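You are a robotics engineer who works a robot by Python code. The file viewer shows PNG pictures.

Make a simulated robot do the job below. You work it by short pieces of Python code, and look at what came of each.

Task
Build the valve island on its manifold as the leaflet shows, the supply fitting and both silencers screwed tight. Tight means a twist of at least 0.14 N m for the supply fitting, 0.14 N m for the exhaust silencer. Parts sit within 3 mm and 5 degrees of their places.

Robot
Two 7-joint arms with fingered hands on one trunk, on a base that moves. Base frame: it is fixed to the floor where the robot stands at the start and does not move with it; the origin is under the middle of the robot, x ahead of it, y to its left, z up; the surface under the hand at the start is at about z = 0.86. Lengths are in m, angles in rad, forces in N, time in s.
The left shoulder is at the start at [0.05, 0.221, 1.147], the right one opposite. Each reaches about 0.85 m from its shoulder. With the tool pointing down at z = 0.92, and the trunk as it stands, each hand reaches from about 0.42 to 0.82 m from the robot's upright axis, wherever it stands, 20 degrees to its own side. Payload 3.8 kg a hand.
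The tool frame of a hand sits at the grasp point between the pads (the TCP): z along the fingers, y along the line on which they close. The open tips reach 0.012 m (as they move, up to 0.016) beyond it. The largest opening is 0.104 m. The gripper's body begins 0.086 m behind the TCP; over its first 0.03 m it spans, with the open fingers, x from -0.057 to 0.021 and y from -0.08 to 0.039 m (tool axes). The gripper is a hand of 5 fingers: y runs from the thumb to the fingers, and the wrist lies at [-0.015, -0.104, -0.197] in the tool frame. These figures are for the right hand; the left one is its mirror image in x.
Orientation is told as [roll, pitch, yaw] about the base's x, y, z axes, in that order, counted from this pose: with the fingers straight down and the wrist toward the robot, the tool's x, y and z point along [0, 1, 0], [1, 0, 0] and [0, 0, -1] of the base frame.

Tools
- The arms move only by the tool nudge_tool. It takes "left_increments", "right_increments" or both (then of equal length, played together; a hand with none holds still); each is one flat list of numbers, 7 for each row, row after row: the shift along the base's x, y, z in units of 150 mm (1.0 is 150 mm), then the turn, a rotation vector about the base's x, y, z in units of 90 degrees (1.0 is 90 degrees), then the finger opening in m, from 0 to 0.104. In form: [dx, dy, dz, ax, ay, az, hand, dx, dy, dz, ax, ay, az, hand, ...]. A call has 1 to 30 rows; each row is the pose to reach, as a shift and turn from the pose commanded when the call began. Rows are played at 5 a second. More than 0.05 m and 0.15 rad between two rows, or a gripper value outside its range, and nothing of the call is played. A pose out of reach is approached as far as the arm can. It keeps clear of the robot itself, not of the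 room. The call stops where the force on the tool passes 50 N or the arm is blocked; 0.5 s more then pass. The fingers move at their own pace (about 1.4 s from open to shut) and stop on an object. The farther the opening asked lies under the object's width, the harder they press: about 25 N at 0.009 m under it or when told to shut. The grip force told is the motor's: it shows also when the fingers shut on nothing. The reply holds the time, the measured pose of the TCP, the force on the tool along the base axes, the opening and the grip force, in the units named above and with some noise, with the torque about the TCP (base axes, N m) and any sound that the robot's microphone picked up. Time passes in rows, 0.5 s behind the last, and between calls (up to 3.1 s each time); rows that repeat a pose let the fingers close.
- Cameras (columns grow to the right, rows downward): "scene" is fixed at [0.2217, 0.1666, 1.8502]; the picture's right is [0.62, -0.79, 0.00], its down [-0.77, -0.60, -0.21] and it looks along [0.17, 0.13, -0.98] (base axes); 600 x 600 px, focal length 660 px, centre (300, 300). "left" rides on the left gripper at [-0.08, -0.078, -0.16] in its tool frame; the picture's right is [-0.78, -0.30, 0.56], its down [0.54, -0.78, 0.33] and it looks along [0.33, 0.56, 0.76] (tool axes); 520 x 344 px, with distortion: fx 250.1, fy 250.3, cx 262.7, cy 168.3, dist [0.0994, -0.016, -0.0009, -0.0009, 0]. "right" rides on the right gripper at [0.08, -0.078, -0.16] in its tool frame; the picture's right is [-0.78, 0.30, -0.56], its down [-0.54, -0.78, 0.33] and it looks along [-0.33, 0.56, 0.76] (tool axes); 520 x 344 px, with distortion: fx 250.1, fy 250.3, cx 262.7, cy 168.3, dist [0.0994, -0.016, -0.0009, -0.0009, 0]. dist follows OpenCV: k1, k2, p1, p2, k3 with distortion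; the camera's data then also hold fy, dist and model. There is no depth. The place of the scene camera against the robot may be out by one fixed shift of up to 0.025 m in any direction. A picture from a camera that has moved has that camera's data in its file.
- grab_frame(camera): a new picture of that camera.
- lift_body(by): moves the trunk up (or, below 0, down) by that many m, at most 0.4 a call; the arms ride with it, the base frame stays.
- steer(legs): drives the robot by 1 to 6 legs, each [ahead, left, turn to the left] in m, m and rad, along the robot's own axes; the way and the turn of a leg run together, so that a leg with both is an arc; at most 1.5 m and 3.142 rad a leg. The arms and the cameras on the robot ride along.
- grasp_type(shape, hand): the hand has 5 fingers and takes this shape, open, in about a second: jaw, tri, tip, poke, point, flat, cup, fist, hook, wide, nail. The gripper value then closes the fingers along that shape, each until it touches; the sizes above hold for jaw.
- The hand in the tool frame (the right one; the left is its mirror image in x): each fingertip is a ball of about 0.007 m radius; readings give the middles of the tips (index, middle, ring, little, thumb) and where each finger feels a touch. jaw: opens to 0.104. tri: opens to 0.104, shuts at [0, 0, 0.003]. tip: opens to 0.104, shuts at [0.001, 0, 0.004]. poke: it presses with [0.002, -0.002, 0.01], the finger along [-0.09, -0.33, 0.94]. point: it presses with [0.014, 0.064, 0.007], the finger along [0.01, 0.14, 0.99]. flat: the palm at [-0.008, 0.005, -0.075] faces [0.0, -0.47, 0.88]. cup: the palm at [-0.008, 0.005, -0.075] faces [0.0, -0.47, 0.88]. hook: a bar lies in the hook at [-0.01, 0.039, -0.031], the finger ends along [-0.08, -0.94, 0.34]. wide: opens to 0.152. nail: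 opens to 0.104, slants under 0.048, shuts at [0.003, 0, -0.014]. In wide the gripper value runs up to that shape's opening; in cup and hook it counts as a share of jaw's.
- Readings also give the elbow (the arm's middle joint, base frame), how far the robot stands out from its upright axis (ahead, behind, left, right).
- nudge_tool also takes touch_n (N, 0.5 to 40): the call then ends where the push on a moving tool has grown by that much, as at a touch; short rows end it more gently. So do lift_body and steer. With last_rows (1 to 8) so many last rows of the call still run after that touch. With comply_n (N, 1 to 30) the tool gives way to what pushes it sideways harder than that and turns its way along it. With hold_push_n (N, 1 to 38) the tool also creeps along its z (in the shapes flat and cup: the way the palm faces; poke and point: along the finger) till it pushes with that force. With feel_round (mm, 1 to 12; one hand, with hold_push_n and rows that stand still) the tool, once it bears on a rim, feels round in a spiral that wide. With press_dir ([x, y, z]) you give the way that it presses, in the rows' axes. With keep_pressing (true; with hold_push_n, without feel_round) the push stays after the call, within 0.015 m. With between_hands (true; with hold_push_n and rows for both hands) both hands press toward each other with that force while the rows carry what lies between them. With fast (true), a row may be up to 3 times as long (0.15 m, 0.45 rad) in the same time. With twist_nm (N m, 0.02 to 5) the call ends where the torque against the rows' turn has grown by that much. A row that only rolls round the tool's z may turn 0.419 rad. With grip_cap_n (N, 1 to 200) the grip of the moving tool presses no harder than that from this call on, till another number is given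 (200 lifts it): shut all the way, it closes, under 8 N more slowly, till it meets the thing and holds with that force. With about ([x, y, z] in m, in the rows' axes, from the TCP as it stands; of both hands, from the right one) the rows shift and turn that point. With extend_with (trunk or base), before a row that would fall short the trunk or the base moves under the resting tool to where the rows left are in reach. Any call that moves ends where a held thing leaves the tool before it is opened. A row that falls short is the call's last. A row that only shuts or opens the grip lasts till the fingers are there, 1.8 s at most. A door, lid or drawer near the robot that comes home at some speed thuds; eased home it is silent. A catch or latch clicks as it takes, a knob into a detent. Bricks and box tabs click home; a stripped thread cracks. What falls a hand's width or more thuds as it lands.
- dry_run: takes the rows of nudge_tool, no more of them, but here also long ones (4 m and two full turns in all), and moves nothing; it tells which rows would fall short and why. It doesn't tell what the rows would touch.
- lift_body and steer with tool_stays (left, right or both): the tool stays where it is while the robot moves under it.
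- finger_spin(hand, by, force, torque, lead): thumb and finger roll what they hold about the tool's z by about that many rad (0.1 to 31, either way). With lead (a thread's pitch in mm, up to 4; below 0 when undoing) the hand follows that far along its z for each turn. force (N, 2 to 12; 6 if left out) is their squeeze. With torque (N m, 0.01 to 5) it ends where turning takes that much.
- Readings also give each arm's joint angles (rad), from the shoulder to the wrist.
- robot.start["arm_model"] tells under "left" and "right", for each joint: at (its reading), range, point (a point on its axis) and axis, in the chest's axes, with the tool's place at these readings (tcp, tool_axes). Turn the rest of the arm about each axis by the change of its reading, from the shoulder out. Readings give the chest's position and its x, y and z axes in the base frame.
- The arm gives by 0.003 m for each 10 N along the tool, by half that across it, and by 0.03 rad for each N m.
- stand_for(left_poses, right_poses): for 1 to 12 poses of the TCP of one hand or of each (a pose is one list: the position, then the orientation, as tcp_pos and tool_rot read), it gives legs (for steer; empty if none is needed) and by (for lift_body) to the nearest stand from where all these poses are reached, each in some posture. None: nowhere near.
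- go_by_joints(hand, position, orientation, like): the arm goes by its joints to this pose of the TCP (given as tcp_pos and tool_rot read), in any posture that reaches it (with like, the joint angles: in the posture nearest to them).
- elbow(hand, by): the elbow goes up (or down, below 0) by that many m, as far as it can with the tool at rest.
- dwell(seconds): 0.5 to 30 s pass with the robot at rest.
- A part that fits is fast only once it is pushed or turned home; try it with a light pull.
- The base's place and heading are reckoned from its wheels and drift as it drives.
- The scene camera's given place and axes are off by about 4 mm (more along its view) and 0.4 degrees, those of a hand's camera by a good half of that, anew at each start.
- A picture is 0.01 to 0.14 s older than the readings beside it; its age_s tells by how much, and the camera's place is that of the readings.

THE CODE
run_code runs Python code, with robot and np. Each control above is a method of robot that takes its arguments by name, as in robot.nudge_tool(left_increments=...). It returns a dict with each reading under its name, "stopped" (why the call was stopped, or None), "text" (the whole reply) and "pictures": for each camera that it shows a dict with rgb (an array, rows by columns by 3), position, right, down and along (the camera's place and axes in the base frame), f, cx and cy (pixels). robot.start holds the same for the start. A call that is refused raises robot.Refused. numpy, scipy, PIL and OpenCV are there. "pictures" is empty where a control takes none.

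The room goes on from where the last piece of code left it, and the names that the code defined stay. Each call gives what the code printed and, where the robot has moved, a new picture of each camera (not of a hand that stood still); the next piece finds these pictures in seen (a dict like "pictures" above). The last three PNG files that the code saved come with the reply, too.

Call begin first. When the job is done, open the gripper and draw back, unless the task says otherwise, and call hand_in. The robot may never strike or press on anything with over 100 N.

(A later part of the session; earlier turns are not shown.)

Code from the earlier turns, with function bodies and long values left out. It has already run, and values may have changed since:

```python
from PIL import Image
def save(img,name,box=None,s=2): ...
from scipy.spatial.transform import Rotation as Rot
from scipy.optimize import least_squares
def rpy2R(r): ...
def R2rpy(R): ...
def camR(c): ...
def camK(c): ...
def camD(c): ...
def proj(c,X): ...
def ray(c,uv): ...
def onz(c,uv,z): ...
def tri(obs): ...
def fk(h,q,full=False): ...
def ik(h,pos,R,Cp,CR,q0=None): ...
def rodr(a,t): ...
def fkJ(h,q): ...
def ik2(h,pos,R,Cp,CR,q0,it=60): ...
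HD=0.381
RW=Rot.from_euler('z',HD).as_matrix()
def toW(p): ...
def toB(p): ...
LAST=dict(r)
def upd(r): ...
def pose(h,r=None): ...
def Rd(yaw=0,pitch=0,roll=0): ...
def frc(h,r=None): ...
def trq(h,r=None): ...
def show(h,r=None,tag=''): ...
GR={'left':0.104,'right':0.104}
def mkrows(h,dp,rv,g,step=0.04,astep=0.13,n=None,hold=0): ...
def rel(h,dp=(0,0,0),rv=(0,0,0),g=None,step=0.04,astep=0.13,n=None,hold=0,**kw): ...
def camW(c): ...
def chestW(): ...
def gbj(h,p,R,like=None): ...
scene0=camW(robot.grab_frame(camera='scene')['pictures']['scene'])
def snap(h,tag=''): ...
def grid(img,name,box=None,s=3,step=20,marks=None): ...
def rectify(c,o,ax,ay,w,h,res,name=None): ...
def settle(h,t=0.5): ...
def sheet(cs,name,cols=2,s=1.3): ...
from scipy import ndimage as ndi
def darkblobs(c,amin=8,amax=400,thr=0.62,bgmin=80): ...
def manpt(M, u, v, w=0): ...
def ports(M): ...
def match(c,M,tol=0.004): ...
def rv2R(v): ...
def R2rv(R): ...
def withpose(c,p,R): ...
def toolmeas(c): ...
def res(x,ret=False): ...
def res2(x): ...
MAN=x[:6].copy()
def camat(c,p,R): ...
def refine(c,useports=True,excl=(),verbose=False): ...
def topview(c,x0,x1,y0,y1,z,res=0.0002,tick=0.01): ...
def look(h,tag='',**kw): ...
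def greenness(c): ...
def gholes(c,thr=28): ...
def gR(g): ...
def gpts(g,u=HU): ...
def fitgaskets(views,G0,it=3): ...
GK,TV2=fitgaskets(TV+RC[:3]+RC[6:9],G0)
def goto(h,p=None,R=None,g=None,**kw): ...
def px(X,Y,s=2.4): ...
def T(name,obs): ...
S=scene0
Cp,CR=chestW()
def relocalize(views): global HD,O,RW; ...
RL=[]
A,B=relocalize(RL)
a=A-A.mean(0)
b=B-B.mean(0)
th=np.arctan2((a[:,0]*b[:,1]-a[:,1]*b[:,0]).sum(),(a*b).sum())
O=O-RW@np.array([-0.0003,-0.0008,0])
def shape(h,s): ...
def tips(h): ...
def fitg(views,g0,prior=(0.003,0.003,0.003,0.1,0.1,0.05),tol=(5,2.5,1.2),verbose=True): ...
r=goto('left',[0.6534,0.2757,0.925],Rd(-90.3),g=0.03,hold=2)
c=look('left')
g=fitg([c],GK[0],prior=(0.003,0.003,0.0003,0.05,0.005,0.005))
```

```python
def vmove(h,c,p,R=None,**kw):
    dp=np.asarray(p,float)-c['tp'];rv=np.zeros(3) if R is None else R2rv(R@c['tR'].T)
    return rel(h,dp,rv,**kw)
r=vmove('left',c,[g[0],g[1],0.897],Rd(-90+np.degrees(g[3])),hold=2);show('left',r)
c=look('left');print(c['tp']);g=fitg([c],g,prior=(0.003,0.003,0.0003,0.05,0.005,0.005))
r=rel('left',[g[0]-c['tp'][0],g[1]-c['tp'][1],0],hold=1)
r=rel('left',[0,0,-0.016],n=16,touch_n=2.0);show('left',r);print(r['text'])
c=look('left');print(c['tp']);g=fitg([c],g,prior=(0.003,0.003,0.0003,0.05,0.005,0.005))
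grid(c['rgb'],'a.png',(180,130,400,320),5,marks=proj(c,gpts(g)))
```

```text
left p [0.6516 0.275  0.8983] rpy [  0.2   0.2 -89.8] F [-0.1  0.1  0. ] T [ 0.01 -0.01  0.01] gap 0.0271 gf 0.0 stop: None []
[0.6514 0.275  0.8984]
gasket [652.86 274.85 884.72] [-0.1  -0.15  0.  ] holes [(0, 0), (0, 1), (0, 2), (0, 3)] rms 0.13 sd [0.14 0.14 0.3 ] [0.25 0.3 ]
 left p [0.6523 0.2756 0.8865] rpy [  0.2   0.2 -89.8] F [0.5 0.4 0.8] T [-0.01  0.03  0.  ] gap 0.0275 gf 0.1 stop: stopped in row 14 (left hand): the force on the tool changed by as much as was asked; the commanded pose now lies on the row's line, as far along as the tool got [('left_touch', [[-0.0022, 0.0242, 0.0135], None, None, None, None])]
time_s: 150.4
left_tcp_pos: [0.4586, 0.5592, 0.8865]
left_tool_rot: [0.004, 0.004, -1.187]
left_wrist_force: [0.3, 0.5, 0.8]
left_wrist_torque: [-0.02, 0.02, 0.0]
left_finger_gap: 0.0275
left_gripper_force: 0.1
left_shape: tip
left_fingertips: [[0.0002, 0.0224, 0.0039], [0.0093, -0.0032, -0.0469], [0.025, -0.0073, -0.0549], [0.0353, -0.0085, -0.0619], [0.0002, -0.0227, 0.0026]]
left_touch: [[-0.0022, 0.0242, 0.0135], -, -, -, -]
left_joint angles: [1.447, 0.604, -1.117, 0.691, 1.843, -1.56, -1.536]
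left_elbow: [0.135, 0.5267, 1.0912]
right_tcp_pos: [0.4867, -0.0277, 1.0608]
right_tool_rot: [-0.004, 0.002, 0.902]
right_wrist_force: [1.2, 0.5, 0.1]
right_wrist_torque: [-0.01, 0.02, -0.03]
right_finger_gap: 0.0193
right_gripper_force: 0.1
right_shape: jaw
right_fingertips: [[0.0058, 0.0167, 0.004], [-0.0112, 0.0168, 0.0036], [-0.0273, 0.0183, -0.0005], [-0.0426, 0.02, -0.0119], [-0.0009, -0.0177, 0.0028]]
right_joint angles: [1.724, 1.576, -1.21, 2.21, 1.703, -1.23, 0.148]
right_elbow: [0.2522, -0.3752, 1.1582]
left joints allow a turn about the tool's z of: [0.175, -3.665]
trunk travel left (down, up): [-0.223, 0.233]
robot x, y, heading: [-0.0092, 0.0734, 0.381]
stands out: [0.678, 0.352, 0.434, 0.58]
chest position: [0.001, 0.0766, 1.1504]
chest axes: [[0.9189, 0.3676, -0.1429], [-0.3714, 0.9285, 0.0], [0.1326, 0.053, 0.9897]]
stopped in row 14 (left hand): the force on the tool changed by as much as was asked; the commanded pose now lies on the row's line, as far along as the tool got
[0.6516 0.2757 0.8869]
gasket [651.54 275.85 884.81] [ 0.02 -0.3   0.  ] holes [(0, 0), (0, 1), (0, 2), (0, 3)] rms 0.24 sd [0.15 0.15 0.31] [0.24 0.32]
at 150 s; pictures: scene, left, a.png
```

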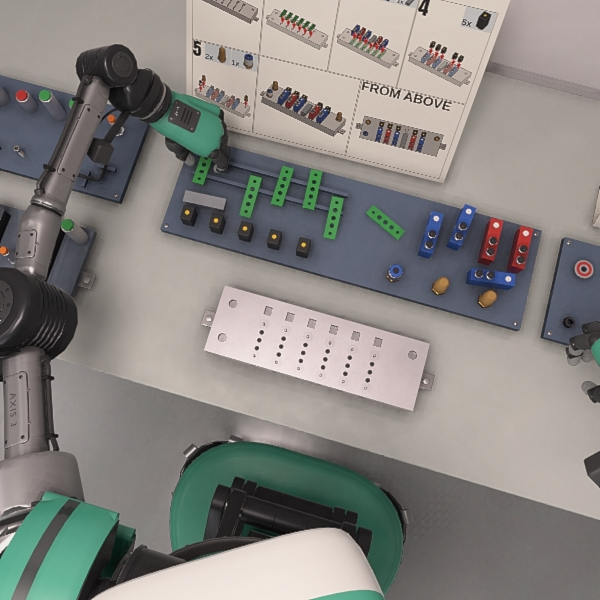

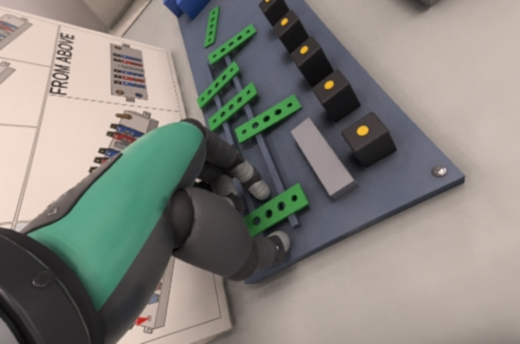

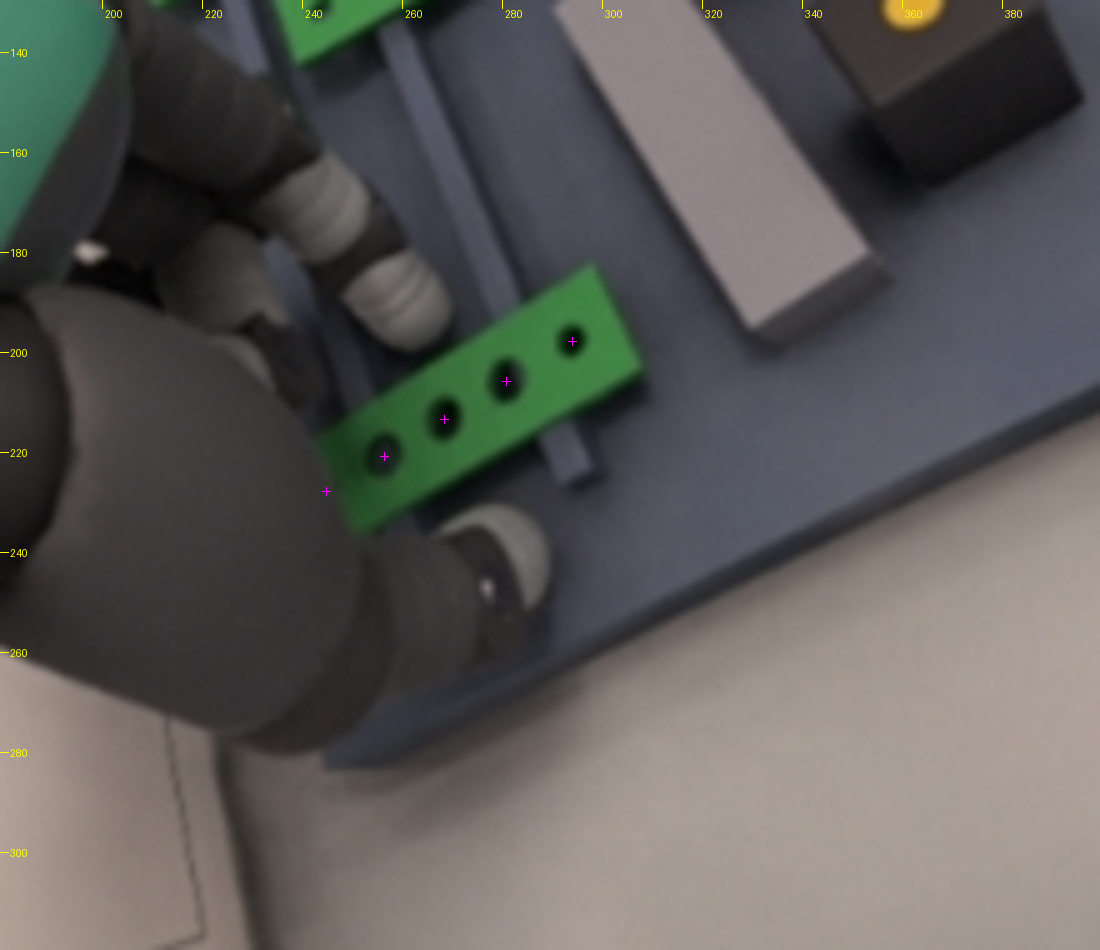

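```python
r=rel('left',[0.0005,0,0.0025],hold=1)
r=rel('left',g=0.0,n=1,hold=3,grip_cap_n=5);show('left',r);print(tips('left')[[0,4]])
r=rel('left',[0,0,0.024],n=4,hold=1);show('left',r)
def g2tool(c,g):
    return (g[:3]-c['tp'])@c['tR'],c['tR'].T@gR(g)
def tool2g(c,t,Rt):
    return np.r_[c['tp']+c['tR']@t,Rot.from_matrix(c['tR']@Rt).as_euler('ZYX')]
c=look('left');g=fitg([c],np.r_[c['tp']+[0,0,-0.0045],0,0,0],prior=(0.002,0.001,0.002,0.1,0.1,0.05));print(g2tool(c,g))
grid(c['rgb'],'a.png',(180,130,400,320),5,marks=proj(c,gpts(g)))
```

```text
left p [0.6539 0.276  0.8892] rpy [  0.2   0.2 -89.8] F [-0.  -0.5  0.1] T [ 0.01 -0.01 -0.03] gap 0.0115 gf 5.3 stop: None [('left_touch', [[0.0003, 0.0079, 0.0052], None, None, None, [0.0001, -0.0094, 0.0039]])]
[[-0.001   0.0131  0.0052]
 [-0.0005 -0.0163  0.0029]]
 left p [0.6517 0.276  0.904 ] rpy [  0.2   0.2 -89.8] F [-0.3  0.2 -0.5] T [ 0.01 -0.05 -0.02] gap 0.0 gf 0.1 stop: stopped in row 4 (left hand): the held thing left the tool; the commanded pose is now the measured one []
no holes
(array([-0.    ,  0.    ,  0.0045]), array([[ 1.    ,  0.002 ,  0.0038],
       [ 0.0021, -1.    , -0.0033],
       [ 0.0038,  0.0033, -1.    ]]))
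at 154 s; pictures: scene, left, a.png
```

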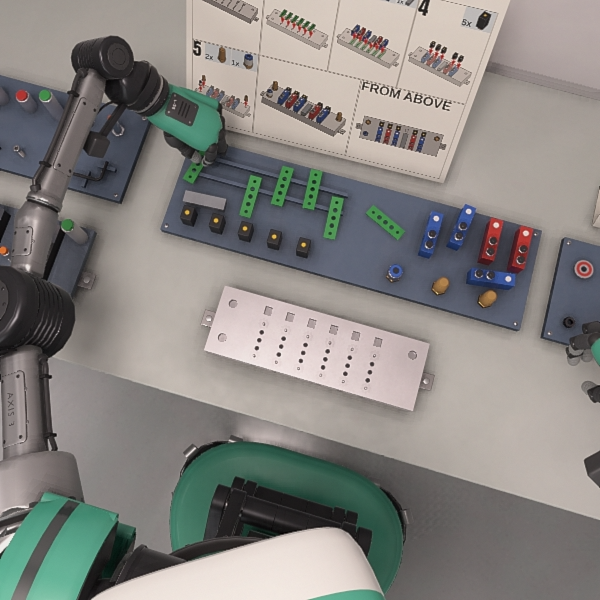

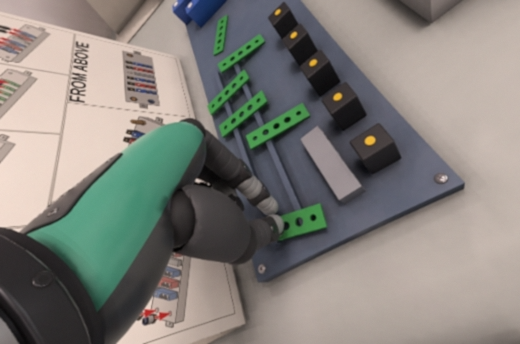

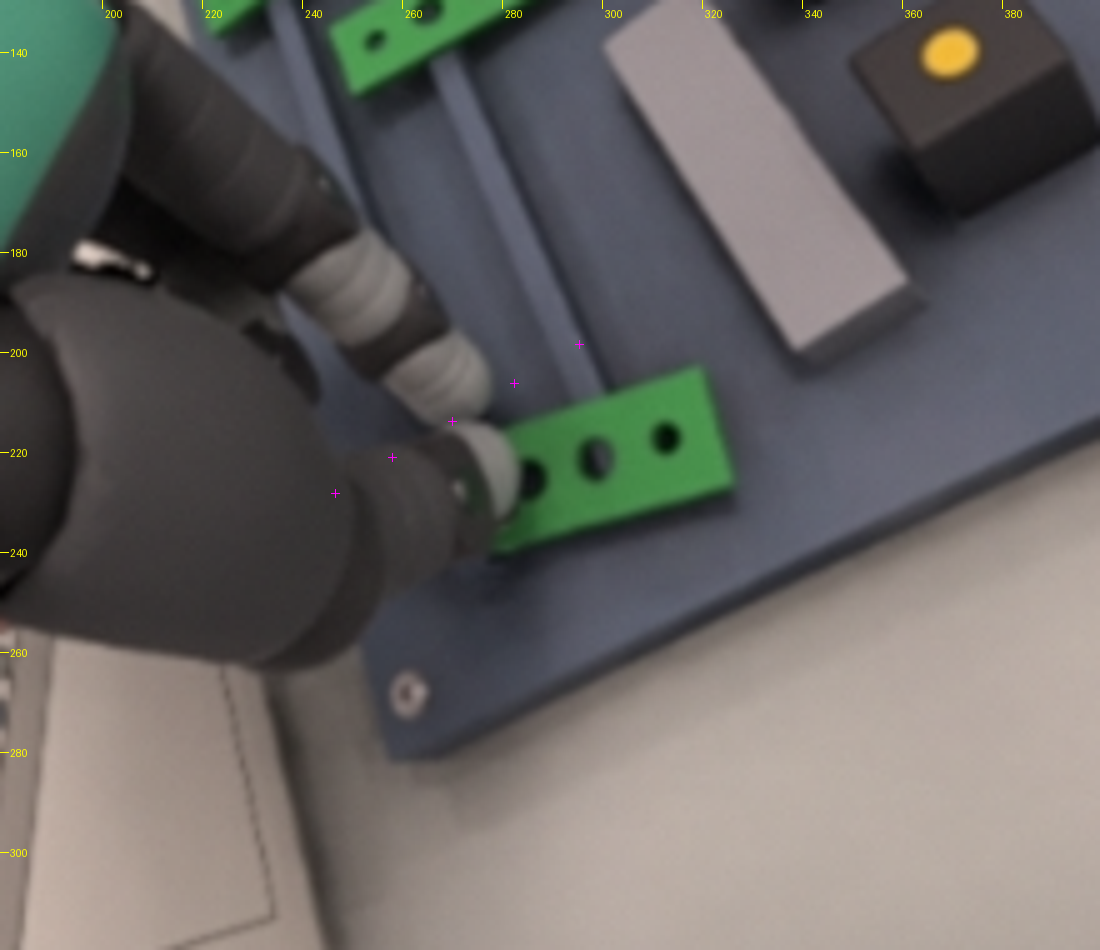

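```python
r=rel('left',[0,-0.0,0.03],g=0.03,n=3,hold=2)
c=look('left');
print([ (onz(c,hs[:,:2],0.8846)*1000).round(1) for fl,hs in gholes(c) if len(hs)][-1])
r=shape('left','nail');r=rel('left',g=0.028,n=1,hold=2);print(tips('left')[[0,4]],LAST['left_finger_gap'])
c=look('left')
grid(c['rgb'],'a.png',(180,130,400,320),5)
topview(c,0.58,0.70,0.22,0.32,0.8846,0.0002).save('b.png')
```

```text
[[627.9 289.3 884.6]
 [639.5 286.7 884.6]
 [651.4 284.2 884.6]]
[[-0.0018  0.0212 -0.0136]
 [-0.0021 -0.0217 -0.0143]] 0.0273
at 158 s; pictures: scene, left, a.png, b.png
```

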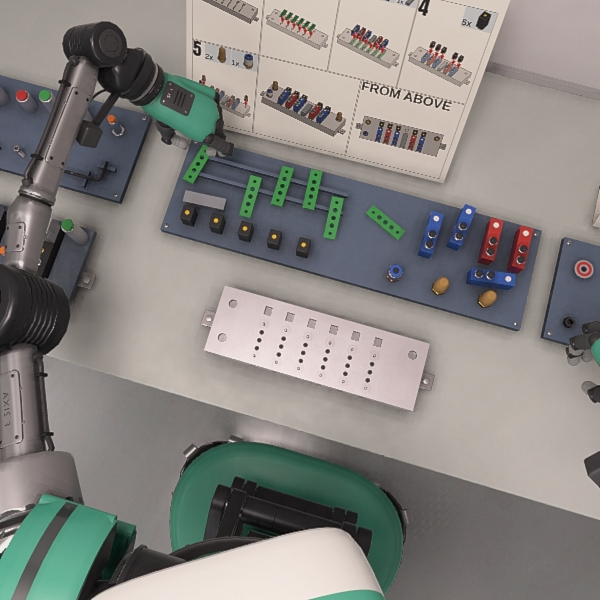

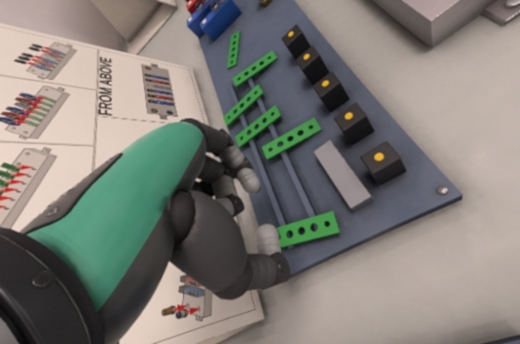

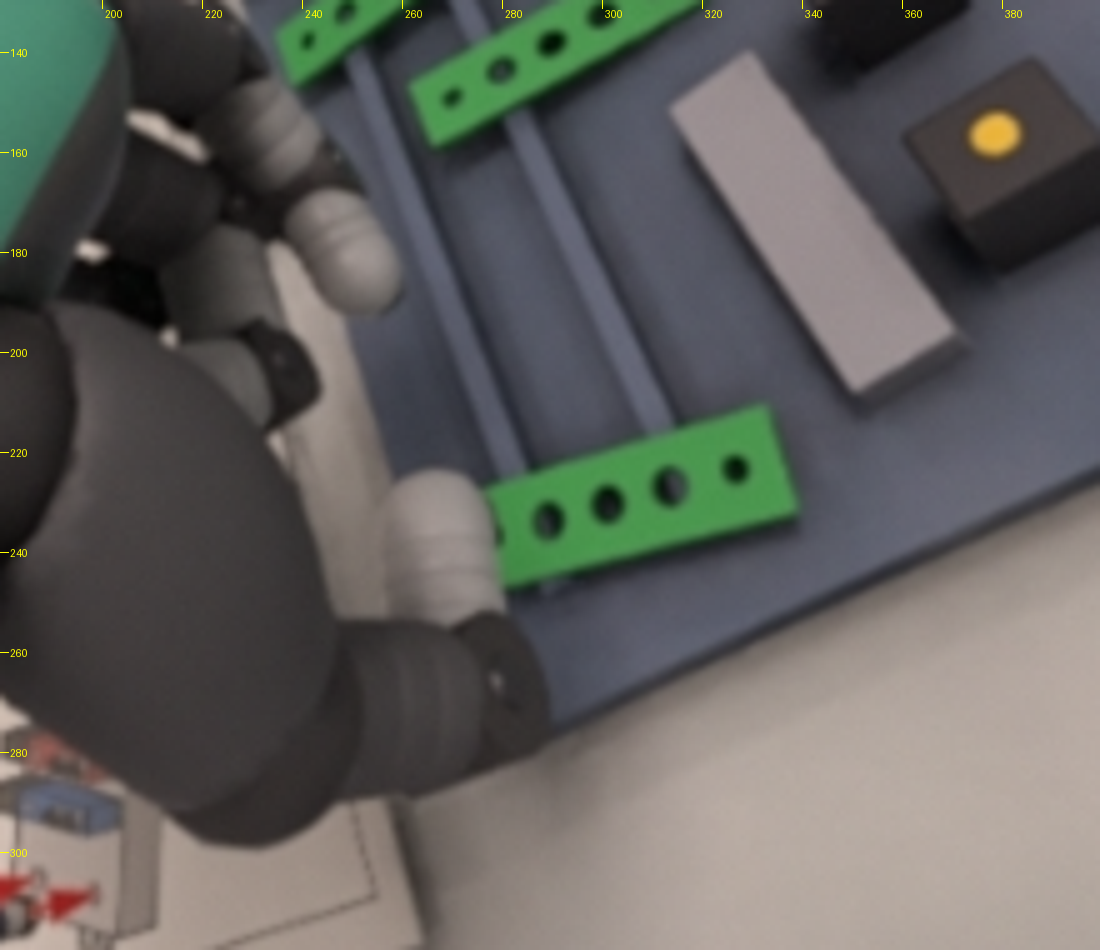

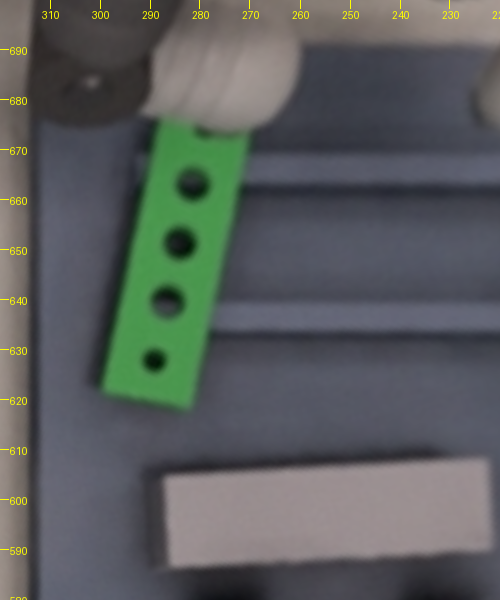

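```python
GK[0]=[0.6514,0.2842,0.8846,np.radians(-12.2),0,0]
def mid(h):
    t=tips(h);return (t[0]+t[4])/2
r=goto('left',[0.63,0.2,0.96],Rd(-60))
yw=np.degrees(GK[5,3])-90
NM=np.array([-0.002,-0.0003,-0.0143])
Rt=Rd(yw);r=goto('left',np.r_[GK[5,:2],0.95]-Rt@NM*[1,1,0],Rt)
r=goto('left',np.r_[GK[5,:2],0.895]-Rt@NM*[1,1,0],Rt,hold=2);show('left',r);print(LAST['left_joint angles'])
c=look('left');g=fitg([c],GK[5],prior=(0.003,0.003,0.0003,0.05,0.005,0.005))
Rt=Rd(np.degrees(g[3])-90)
r=vmove('left',c,np.r_[g[:2],0.878]-Rt@NM*[1,1,0],Rt,hold=2)
c=look('left');g=fitg([c],g,prior=(0.003,0.003,0.0003,0.05,0.005,0.005));print(g2tool(c,g)[0],tips('left')[[0,4]])
grid(c['rgb'],'a.png',(180,130,400,320),5,marks=proj(c,gpts(g)))
```

```text
left p [ 0.6429 -0.0157  0.8928] rpy [ -0.4   0.2 -25.6] F [ 0.8 -0.3 -0.1] T [ 0.   -0.02 -0.04] gap 0.0277 gf 0.1 stop: None []
[1.45, 0.41, -1.37, 1.463, 0.953, -1.1, 0.653]
gasket [642.22 -16.68 876.46] [64.37 -0.28 -0.  ] holes [(0, 0), (0, 1), (0, 2)] rms 0.05 sd [0.19 0.08 0.29] [0.38 0.28]
gasket [642.56 -17.06 876.35] [63.67 -0.06  0.  ] holes [(0, 0), (0, 1), (0, 2), (0, 4)] rms 0.12 sd [0.21 0.1  0.31] [0.34 0.31]
[-0.0016 -0.0001  0.003 ] [[-0.0021  0.0224 -0.0134]
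 [-0.0021 -0.0217 -0.0143]]
at 163 s; pictures: scene, left, a.png
```

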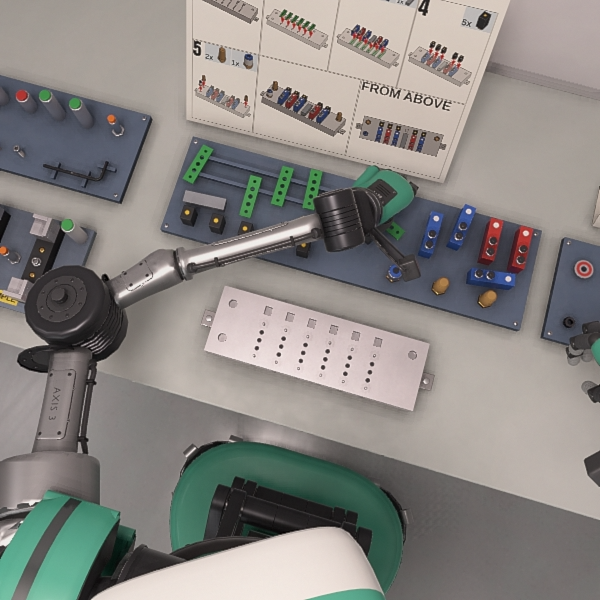

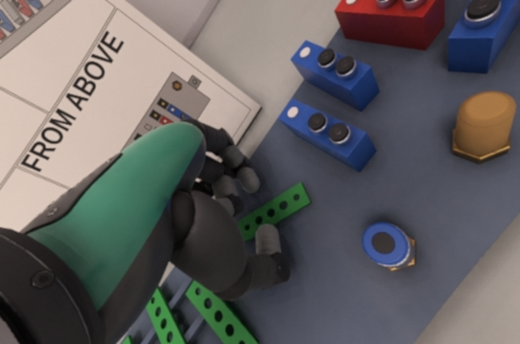

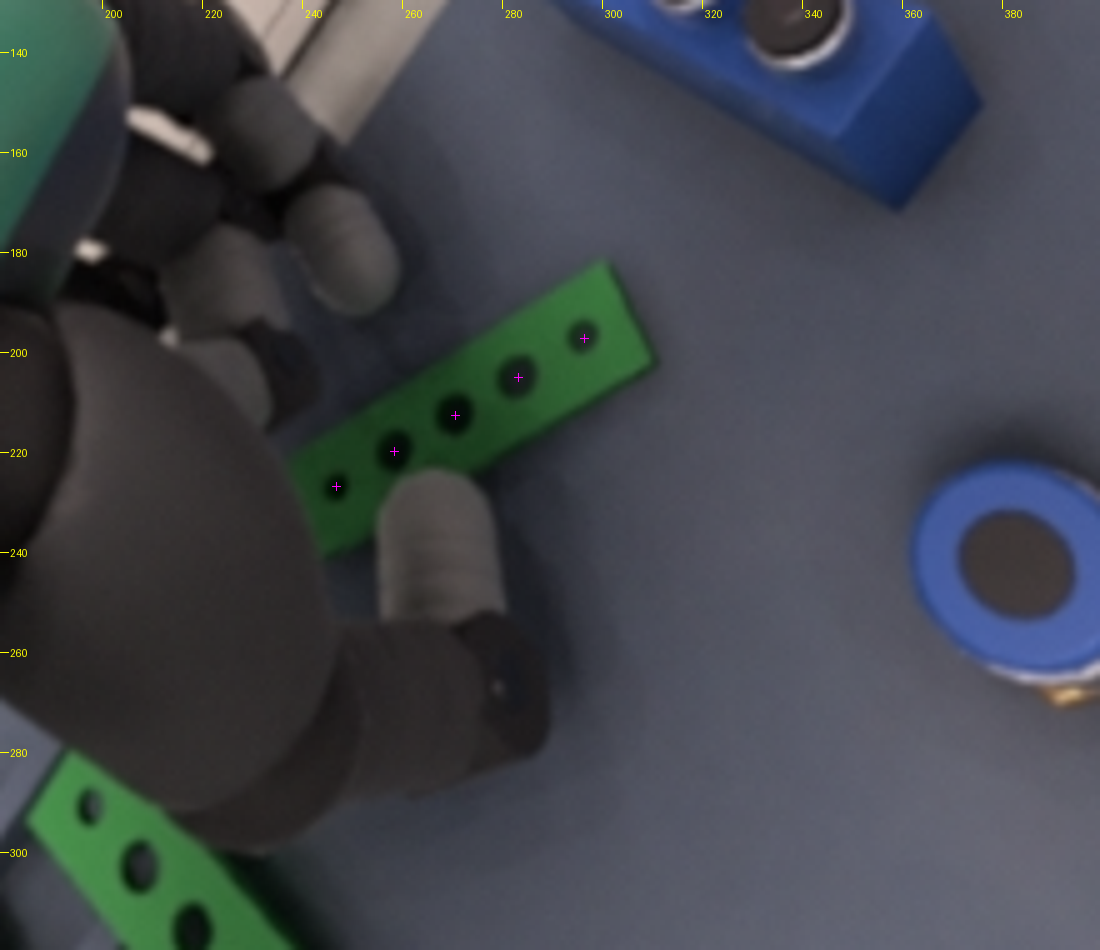

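```python
r=rel('left',[0,0,-0.016],n=16,touch_n=2.5);show('left',r);print(tips('left')[[0,4]])
c=look('left');g=fitg([c],g,prior=(0.003,0.003,0.0003,0.05,0.005,0.005));print(c['tp'],g2tool(c,g)[0])
r=rel('left',n=1,hold=3,hold_push_n=3);show('left',r);print(tips('left')[[0,4]]);print(r['text'].split('\n')[-1])
c=look('left');g=fitg([c],g,prior=(0.003,0.003,0.0003,0.05,0.005,0.005));print(c['tp'],g2tool(c,g)[0])
grid(c['rgb'],'a.png',(180,130,400,320),5,marks=proj(c,gpts(g)))
```

```text
left p [ 0.6459 -0.0166  0.8674] rpy [ -0.1  -0.3 -25.6] F [ 1.2 -0.4  1.2] T [-0.   -0.01 -0.02] gap 0.028 gf 0.0 stop: stopped in row 15 (left hand): the force on the tool changed by as much as was asked; the commanded pose now lies on the row's line, as far along as the tool got [('left_touch', [[-0.0066, 0.0173, -0.0072], None, None, None, None])]
[[-0.002   0.0212 -0.0144]
 [-0.0021 -0.0217 -0.0143]]
gasket [643.35 -16.92 876.44] [65.06 -0.11 -0.  ] holes [(0, 0), (0, 1)] rms 0.18 sd [0.34 0.17 0.32] [0.77 0.29]
[ 0.646  -0.0172  0.8681] [-0.0009 -0.0024 -0.0084]
 left p [ 0.6459 -0.0171  0.8675] rpy [ -0.2  -0.3 -25.7] F [ 0.1 -0.5  2.2] T [-0.03 -0.04  0.  ] gap 0.0268 gf 0.1 stop: None [('left_touch', [[-0.0061, 0.0166, -0.0066], None, None, None, None])]
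[[-0.002   0.0212 -0.0144]
 [-0.0021 -0.0217 -0.0143]]
chest axes: [[0.9189, 0.3676, -0.1435], [-0.3714, 0.9285, 0.0001], [0.1333, 0.0532, 0.9896]]
gasket [643.25 -16.87 876.51] [65.48 -0.15 -0.  ] holes [(0, 0), (0, 1)] rms 0.13 sd [0.31 0.15 0.31] [0.73 0.29]
[ 0.6459 -0.0178  0.8682] [-0.0004 -0.0027 -0.0083]
at 168 s; pictures: scene, left, a.png
```

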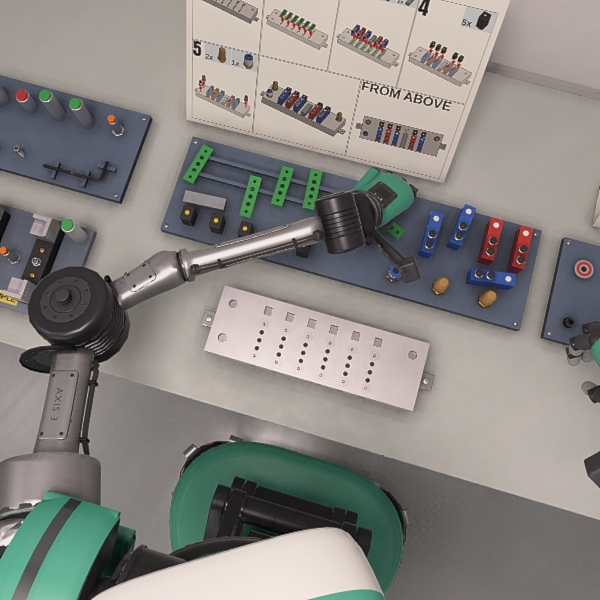

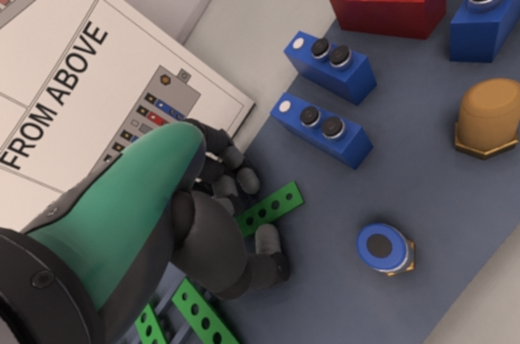

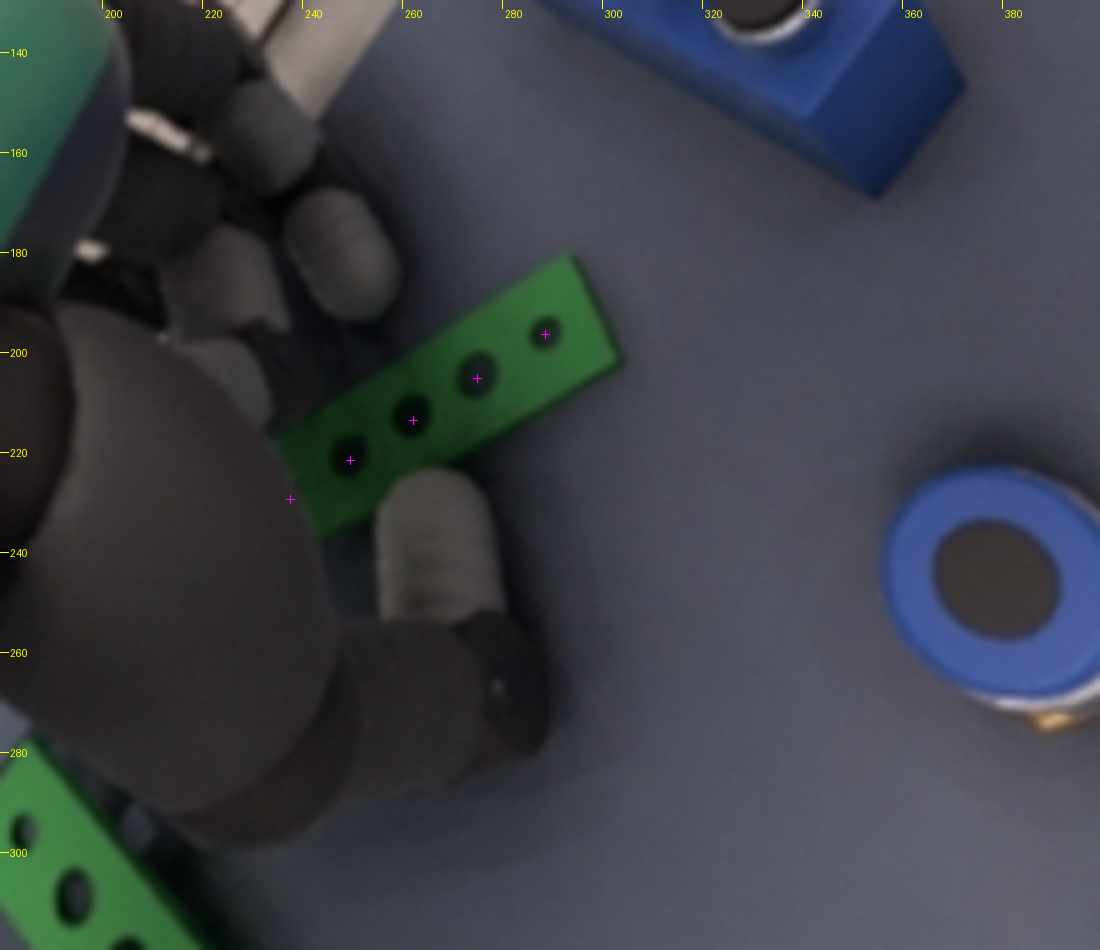

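```python
r=rel('left',g=0.0,n=1,hold=2,hold_push_n=3,grip_cap_n=5);show('left',r);print(tips('left')[[0,4]])
c=look('left');a=grid(c['rgb'],None,(200,150,330,280),5)
r=rel('left',[0,0,0.032],n=4,hold=1);show('left',r);print(tips('left')[[0,4]])
c=look('left')
def gholes(c,thr=None):
    im=c['rgb'].astype(np.float32);g=greenness(c);s=im.sum(2)+30
    m=(g/s>0.075)&(g>9)&(im[...,1]-im[...,2]>0.8*(im[...,1]-im[...,0]))
    lab,n=ndi.label(m);out=[]
    gn=g/s
    for i in range(1,n+1):
        mm=lab==i
        if mm.sum()<60: continue
        fl=ndi.binary_fill_holes(mm);hl,k=ndi.label(fl&~mm)
        hs=[]
        for j in range(1,k+1):
            h0=hl==j
            md=ndi.binary_dilation(h0,iterations=3)&fl;ring=ndi.binary_dilation(h0,iterations=4)&~ndi.binary_dilation(h0,iterations=2)&mm
            if ring.sum()<5: continue
            gg=np.percentile(g[ring],60)
            md=ndi.binary_dilation(h0,iterations=2)&ndi.binary_erosion(fl)
            w=np.clip(0.75-g/gg,0,0.45)*md
            yy,xx=np.nonzero(md);ww=w[yy,xx]
            if ww.sum()>0.5: hs.append([(xx*ww).sum()/ww.sum(),(yy*ww).sum()/ww.sum(),h0.sum()])
        out.append((fl,np.array(hs).reshape(-1,3)))
    return out
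g=fitg([c],tool2g(c,np.array([-0.001,0,-0.0083]),np.diag([1.,-1,-1])),prior=(0.002,0.001,0.001,0.1,0.1,0.05));print(g2tool(c,g))
b=grid(c['rgb'],None,(200,150,330,280),5,marks=proj(c,gpts(g)))
Image.fromarray(np.hstack([a,b])).save('a.png')
```

```text
left p [ 0.6458 -0.0166  0.8671] rpy [ -0.2  -0.2 -25.7] F [0.3 0.4 3.9] T [-0.02 -0.   -0.02] gap 0.0138 gf 5.2 stop: None [('left_touch', [[-0.002, 0.0096, -0.0096], None, None, None, [-0.0005, -0.0091, -0.0079]])]
[[-0.0038  0.0127 -0.0142]
 [-0.0025 -0.0163 -0.0158]]
 left p [ 0.6446 -0.0162  0.8972] rpy [ -0.1  -0.1 -25.6] F [ 0.   0.  -0.4] T [0.01 0.02 0.02] gap 0.0117 gf 5.2 stop: None [('left_touch', [[0.0011, 0.0086, -0.0082], None, None, None, [0.0015, -0.0099, -0.0064]])]
[[-0.0027  0.0126 -0.013 ]
 [-0.0031 -0.0159 -0.0137]]
gasket [642.22 -17.76 905.9 ] [64.63 -2.44 -0.12] holes [(0, 0), (0, 1), (0, 3)] rms 0.16 sd [0.67 0.23 0.99] [0.63 1.22]
(array([-0.0019, -0.0016, -0.0086]), array([[ 0.999 , -0.0032, -0.045 ],
       [-0.0032, -1.    ,  0.0001],
       [-0.045 ,  0.    , -0.999 ]]))
at 171 s; pictures: scene, left, a.png
```

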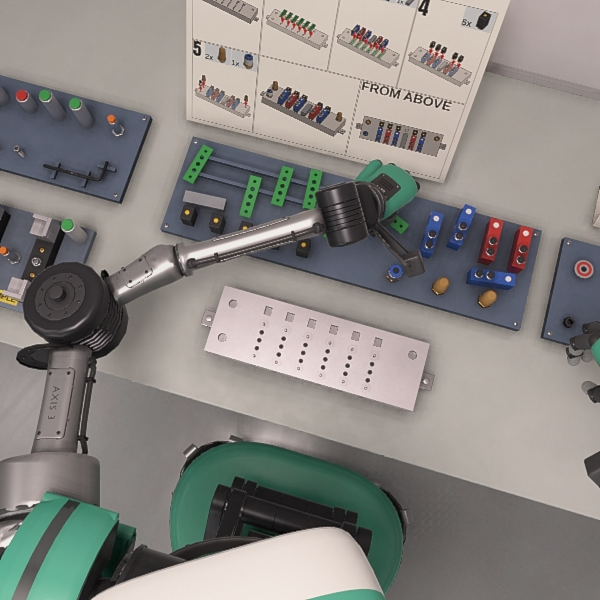

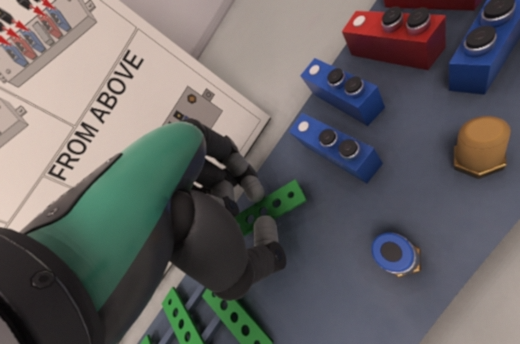

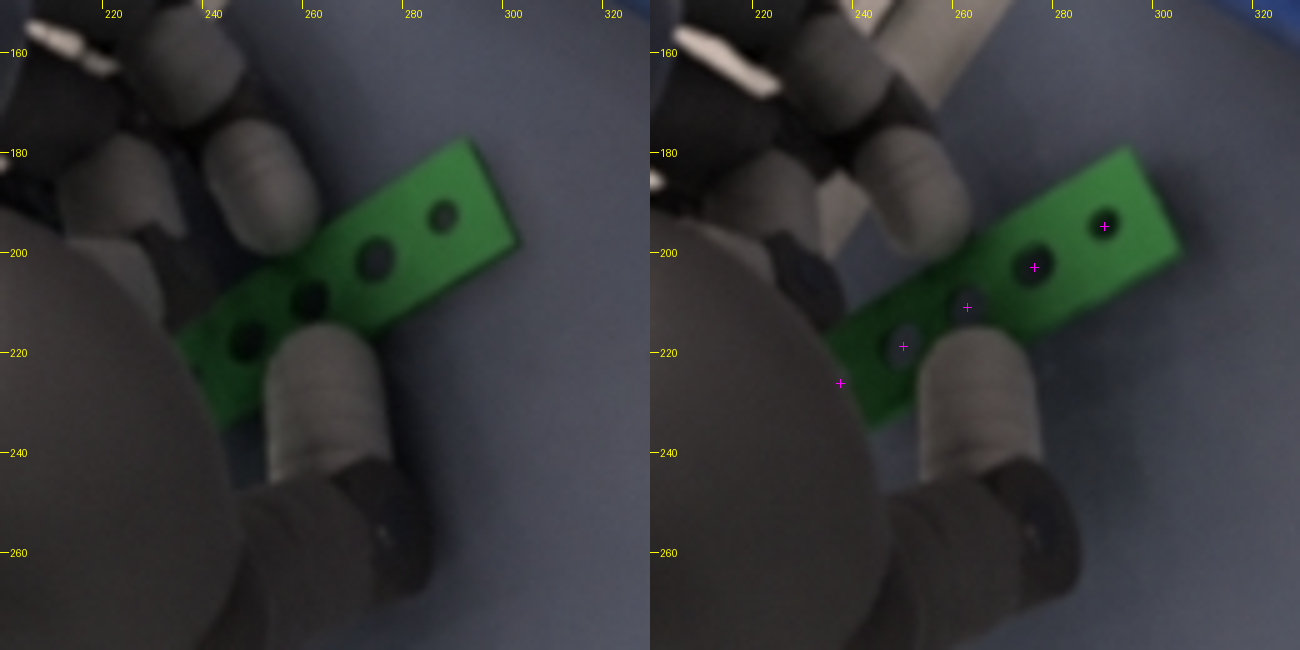

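```python
gt,gRt=g2tool(c,g)
def stn(i,u=0,w=0): return manpt(MAN,u,(2.5-(i-1))*0.033,w)   # station 1..6 from the left
MY=np.degrees(MAN[3])
r=rel('left',[0,0,0.05],n=3)
r=goto('left',[0.5,-0.02,0.95],Rd(-60),step=0.03,astep=0.1)
r=goto('left',stn(6,0,0.03)-Rd(-90+MY)@gt,Rd(-90+MY),step=0.03,astep=0.1,hold=1);show('left',r)
r=goto('right',stn(6)+[0.07,-0.15,0.07],Rd(45),hold=2);show('right',r)
cl=look('left',verbose=True);cr=look('right',verbose=True)
g=fitg([cl,cr],tool2g(cl,gt,gRt),prior=(0.002,0.002,0.002,0.1,0.1,0.05));print(g2tool(cl,g))
def crop(c,X,half=70,s=5,marks=None):
    u,v=proj(c,X)[0];u=int(np.clip(u,half,520-half));v=int(np.clip(v,half,344-half))
    return np.array(grid(c['rgb'],None,(u-half,v-half,u+half,v+half),s,marks=None if marks is None else proj(c,marks)))
Image.fromarray(np.hstack([crop(k,g[:3]-[0,0,.01],marks=gpts(g)) for k in (cl,cr)])).save('a.png')
```

```text
left p [ 0.4154 -0.0553  0.9098] rpy [  0.4  -0.2 -90.1] F [0.  0.6 0.6] T [-0.02  0.03 -0.04] gap 0.0123 gf 4.8 stop: None [('left_touch', [[0.0008, 0.0079, -0.009], None, None, None, [0.0021, -0.0096, -0.0072]])]
 right p [ 0.4826 -0.2024  0.9634] rpy [ 0.1  0.1 45.1] F [-0.3  0.1 -0.7] T [ 0.    0.   -0.02] gap 0.0193 gf 0.0 stop: None [('left_touch', [[0.0006, 0.0084, -0.0072], None, None, None, [0.0015, -0.0096, -0.0072]])]
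ports 8 rms 0.18 shift [-0.0504  0.2029 -1.6868  2.0553  0.5707  1.0816]
ports 3 rms 0.07 shift [ 0.1613  0.6983 -0.1017 -1.0462 -0.2116  1.0657]
gasket [414.3  -53.27 920.1 ] [ 0.12 -9.65 -0.08] holes [(0, 0), (0, 1), (0, 3), (1, 0), (1, 1)] rms 0.11 sd [0.06 0.1  0.2 ] [0.29 0.56]
(array([-0.0015, -0.0016, -0.0087]), array([[ 0.9867, -0.0039, -0.1625],
       [-0.0038, -1.    ,  0.0006],
       [-0.1625, -0.    , -0.9867]]))
at 176 s; pictures: scene, right, left, a.png
```

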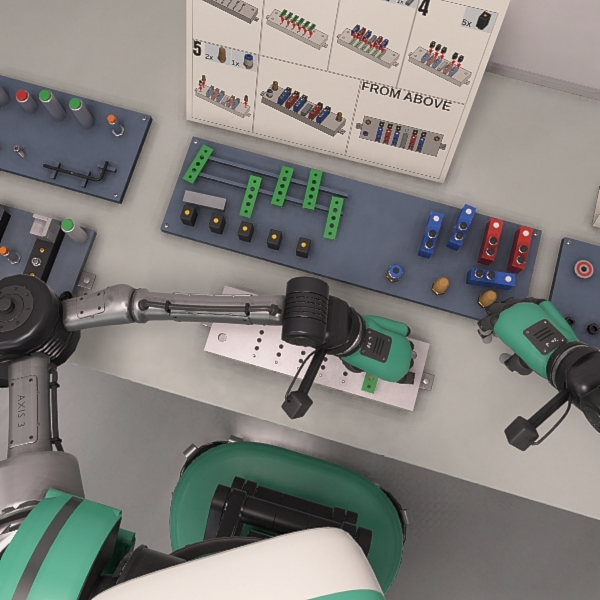

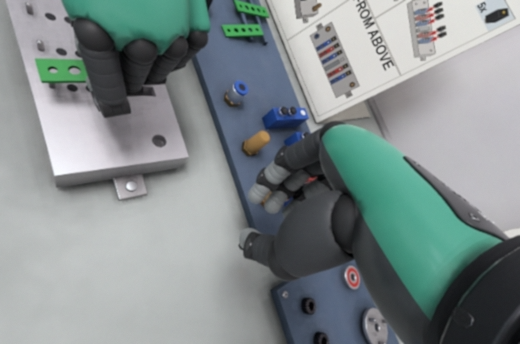

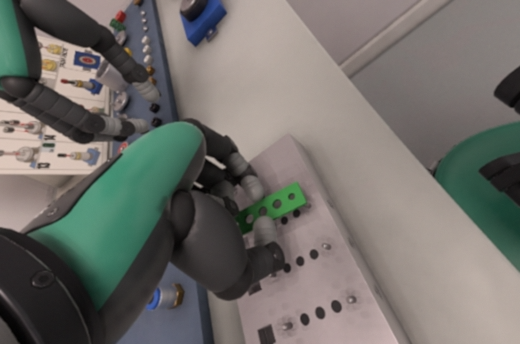

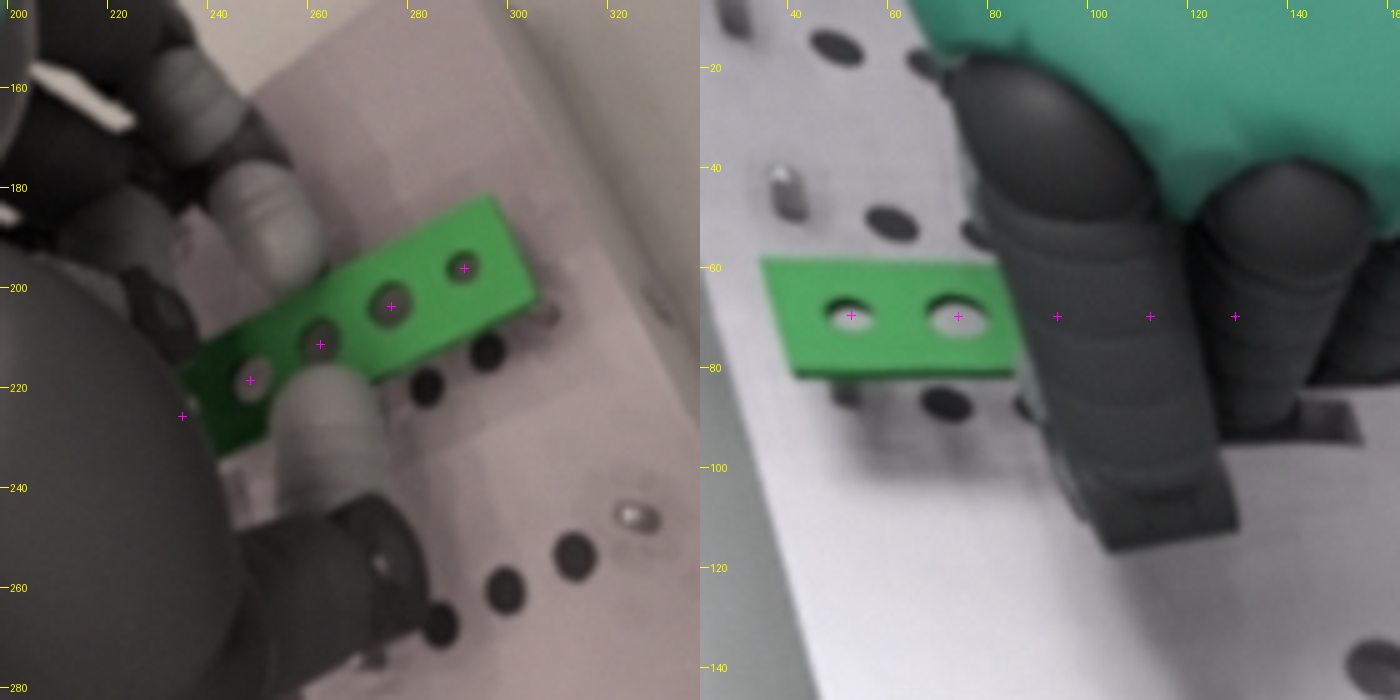

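```python
def prior_cam(c):
    return refine(c,useports=False)
def joint_g(raws,g0=None,inhand=None,hand='left',prior=(0.002,0.002,0.002,0.1,0.15,0.05),excl=(),verbose=True):
    cs=[refine(c,excl=excl) for c in raws];ps=[prior_cam(c) for c in raws]
    if g0 is None:
        k=[c['h'] for c in cs].index(hand);g0=tool2g(cs[k],*inhand)
    g=fitg(cs,g0,prior=prior,tol=(5,3),verbose=False)
    pm=[[a for a in match(c,MAN,0.002) if a[0]//3 not in excl] for c in cs];PP=ports(MAN)
    det=[np.vstack([hs for fl,hs in gholes(c)]+[np.zeros((0,3))]) for c in cs]
    obs=[]
    for k,c in enumerate(cs):
        if len(det[k])==0: continue
        uv=proj(c,gpts(g))
        for j in range(5):
            d=np.linalg.norm(det[k][:,:2]-uv[j],axis=1)
            if d.min()<1.8: obs.append((k,j,det[k][d.argmin(),:2]))
    def cams(x): return [camat(p,p['tp']+x[6+6*k:9+6*k],rv2R(x[9+6*k:12+6*k])@p['tR']) for k,p in enumerate(ps)]
    def f(x):
        cc=cams(x);Pp=gpts(x[:6]);o=[(proj(cc[k],Pp[j])[0]-uv)/0.15 for k,j,uv in obs]
        for k,m in enumerate(pm):
            if m: o.append((proj(cc[k],PP[[a[0] for a in m]])-np.array([a[1] for a in m])).ravel()/0.1)
            o+= [x[6+6*k:9+6*k]/0.0006,x[9+6*k:12+6*k]/0.002]
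        o.append((x[:6]-g0)/np.array(prior))
        return np.concatenate(o)
    x0=np.r_[g,np.concatenate([np.r_[c['tp']-p['tp'],R2rv(c['tR']@p['tR'].T)] for c,p in zip(cs,ps)])]
    s=least_squares(f,x0,x_scale=1e-3,loss='soft_l1');g=s.x[:6]
    sd=np.sqrt(np.diag(np.linalg.inv(s.jac.T@s.jac)))
    if verbose: print('gasket',(g[:3]*1000).round(2),np.degrees(g[3:5]).round(2),'holes',''.join('%s%d '%('ab'[k],j) for k,j,_ in obs),'ports',[len(m) for m in pm],'sd',(sd[:3]*1000).round(2),np.degrees(sd[3:5]).round(2))
    return g,cams(s.x)
def part_move(h,c,X,Xt,rv,**kw):
    # move the held point X to Xt while turning by rv
    newtp=np.asarray(Xt)+rv2R(rv)@(c['tp']-X)
    return rel(h,newtp-c['tp'],rv,**kw)
IH=g2tool(cl,g)
r=part_move('left',cl,g[:3],stn(6,0,0.014),[0,np.radians(8),MAN[3]-g[3]],hold=2,astep=0.05)
for it in range(3):
    g,cs=joint_g([snap('left'),snap('right')],inhand=IH);IH=g2tool(cs[0],g)
    e=stn(6,0,0.0135)-g[:3];print('err',(e*1000).round(2),np.degrees(MAN[3]-g[3]).round(2))
    if np.abs(e[:2]).max()<0.0003 and abs(MAN[3]-g[3])<0.008: break
    r=part_move('left',cs[0],g[:3],stn(6,0,0.0135),[0,0,MAN[3]-g[3]],hold=2)
PINS=lambda i,w=0.008:[stn(i,-0.024,w),stn(i,0.024,w)]
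Image.fromarray(np.hstack([crop(k,g[:3],marks=np.vstack([gpts(g),PINS(6)])) for k in cs])).save('a.png')
```

```text
gasket [412.45 -51.15 907.64] [-0.68 -2.4 ] holes a0 a1 a3 b0 b1  ports [4, 2] sd [0.09 0.18 0.43] [0.44 1.03]
err [ 0.77 -0.3  -1.99] 0.46
gasket [413.   -51.44 905.33] [-0.08 -2.37] holes a0 a1 a3 b0 b1  ports [4, 2] sd [0.09 0.15 0.32] [0.38 0.78]
err [ 0.23 -0.01  0.32] -0.14
at 178 s; pictures: scene, left, a.png
```

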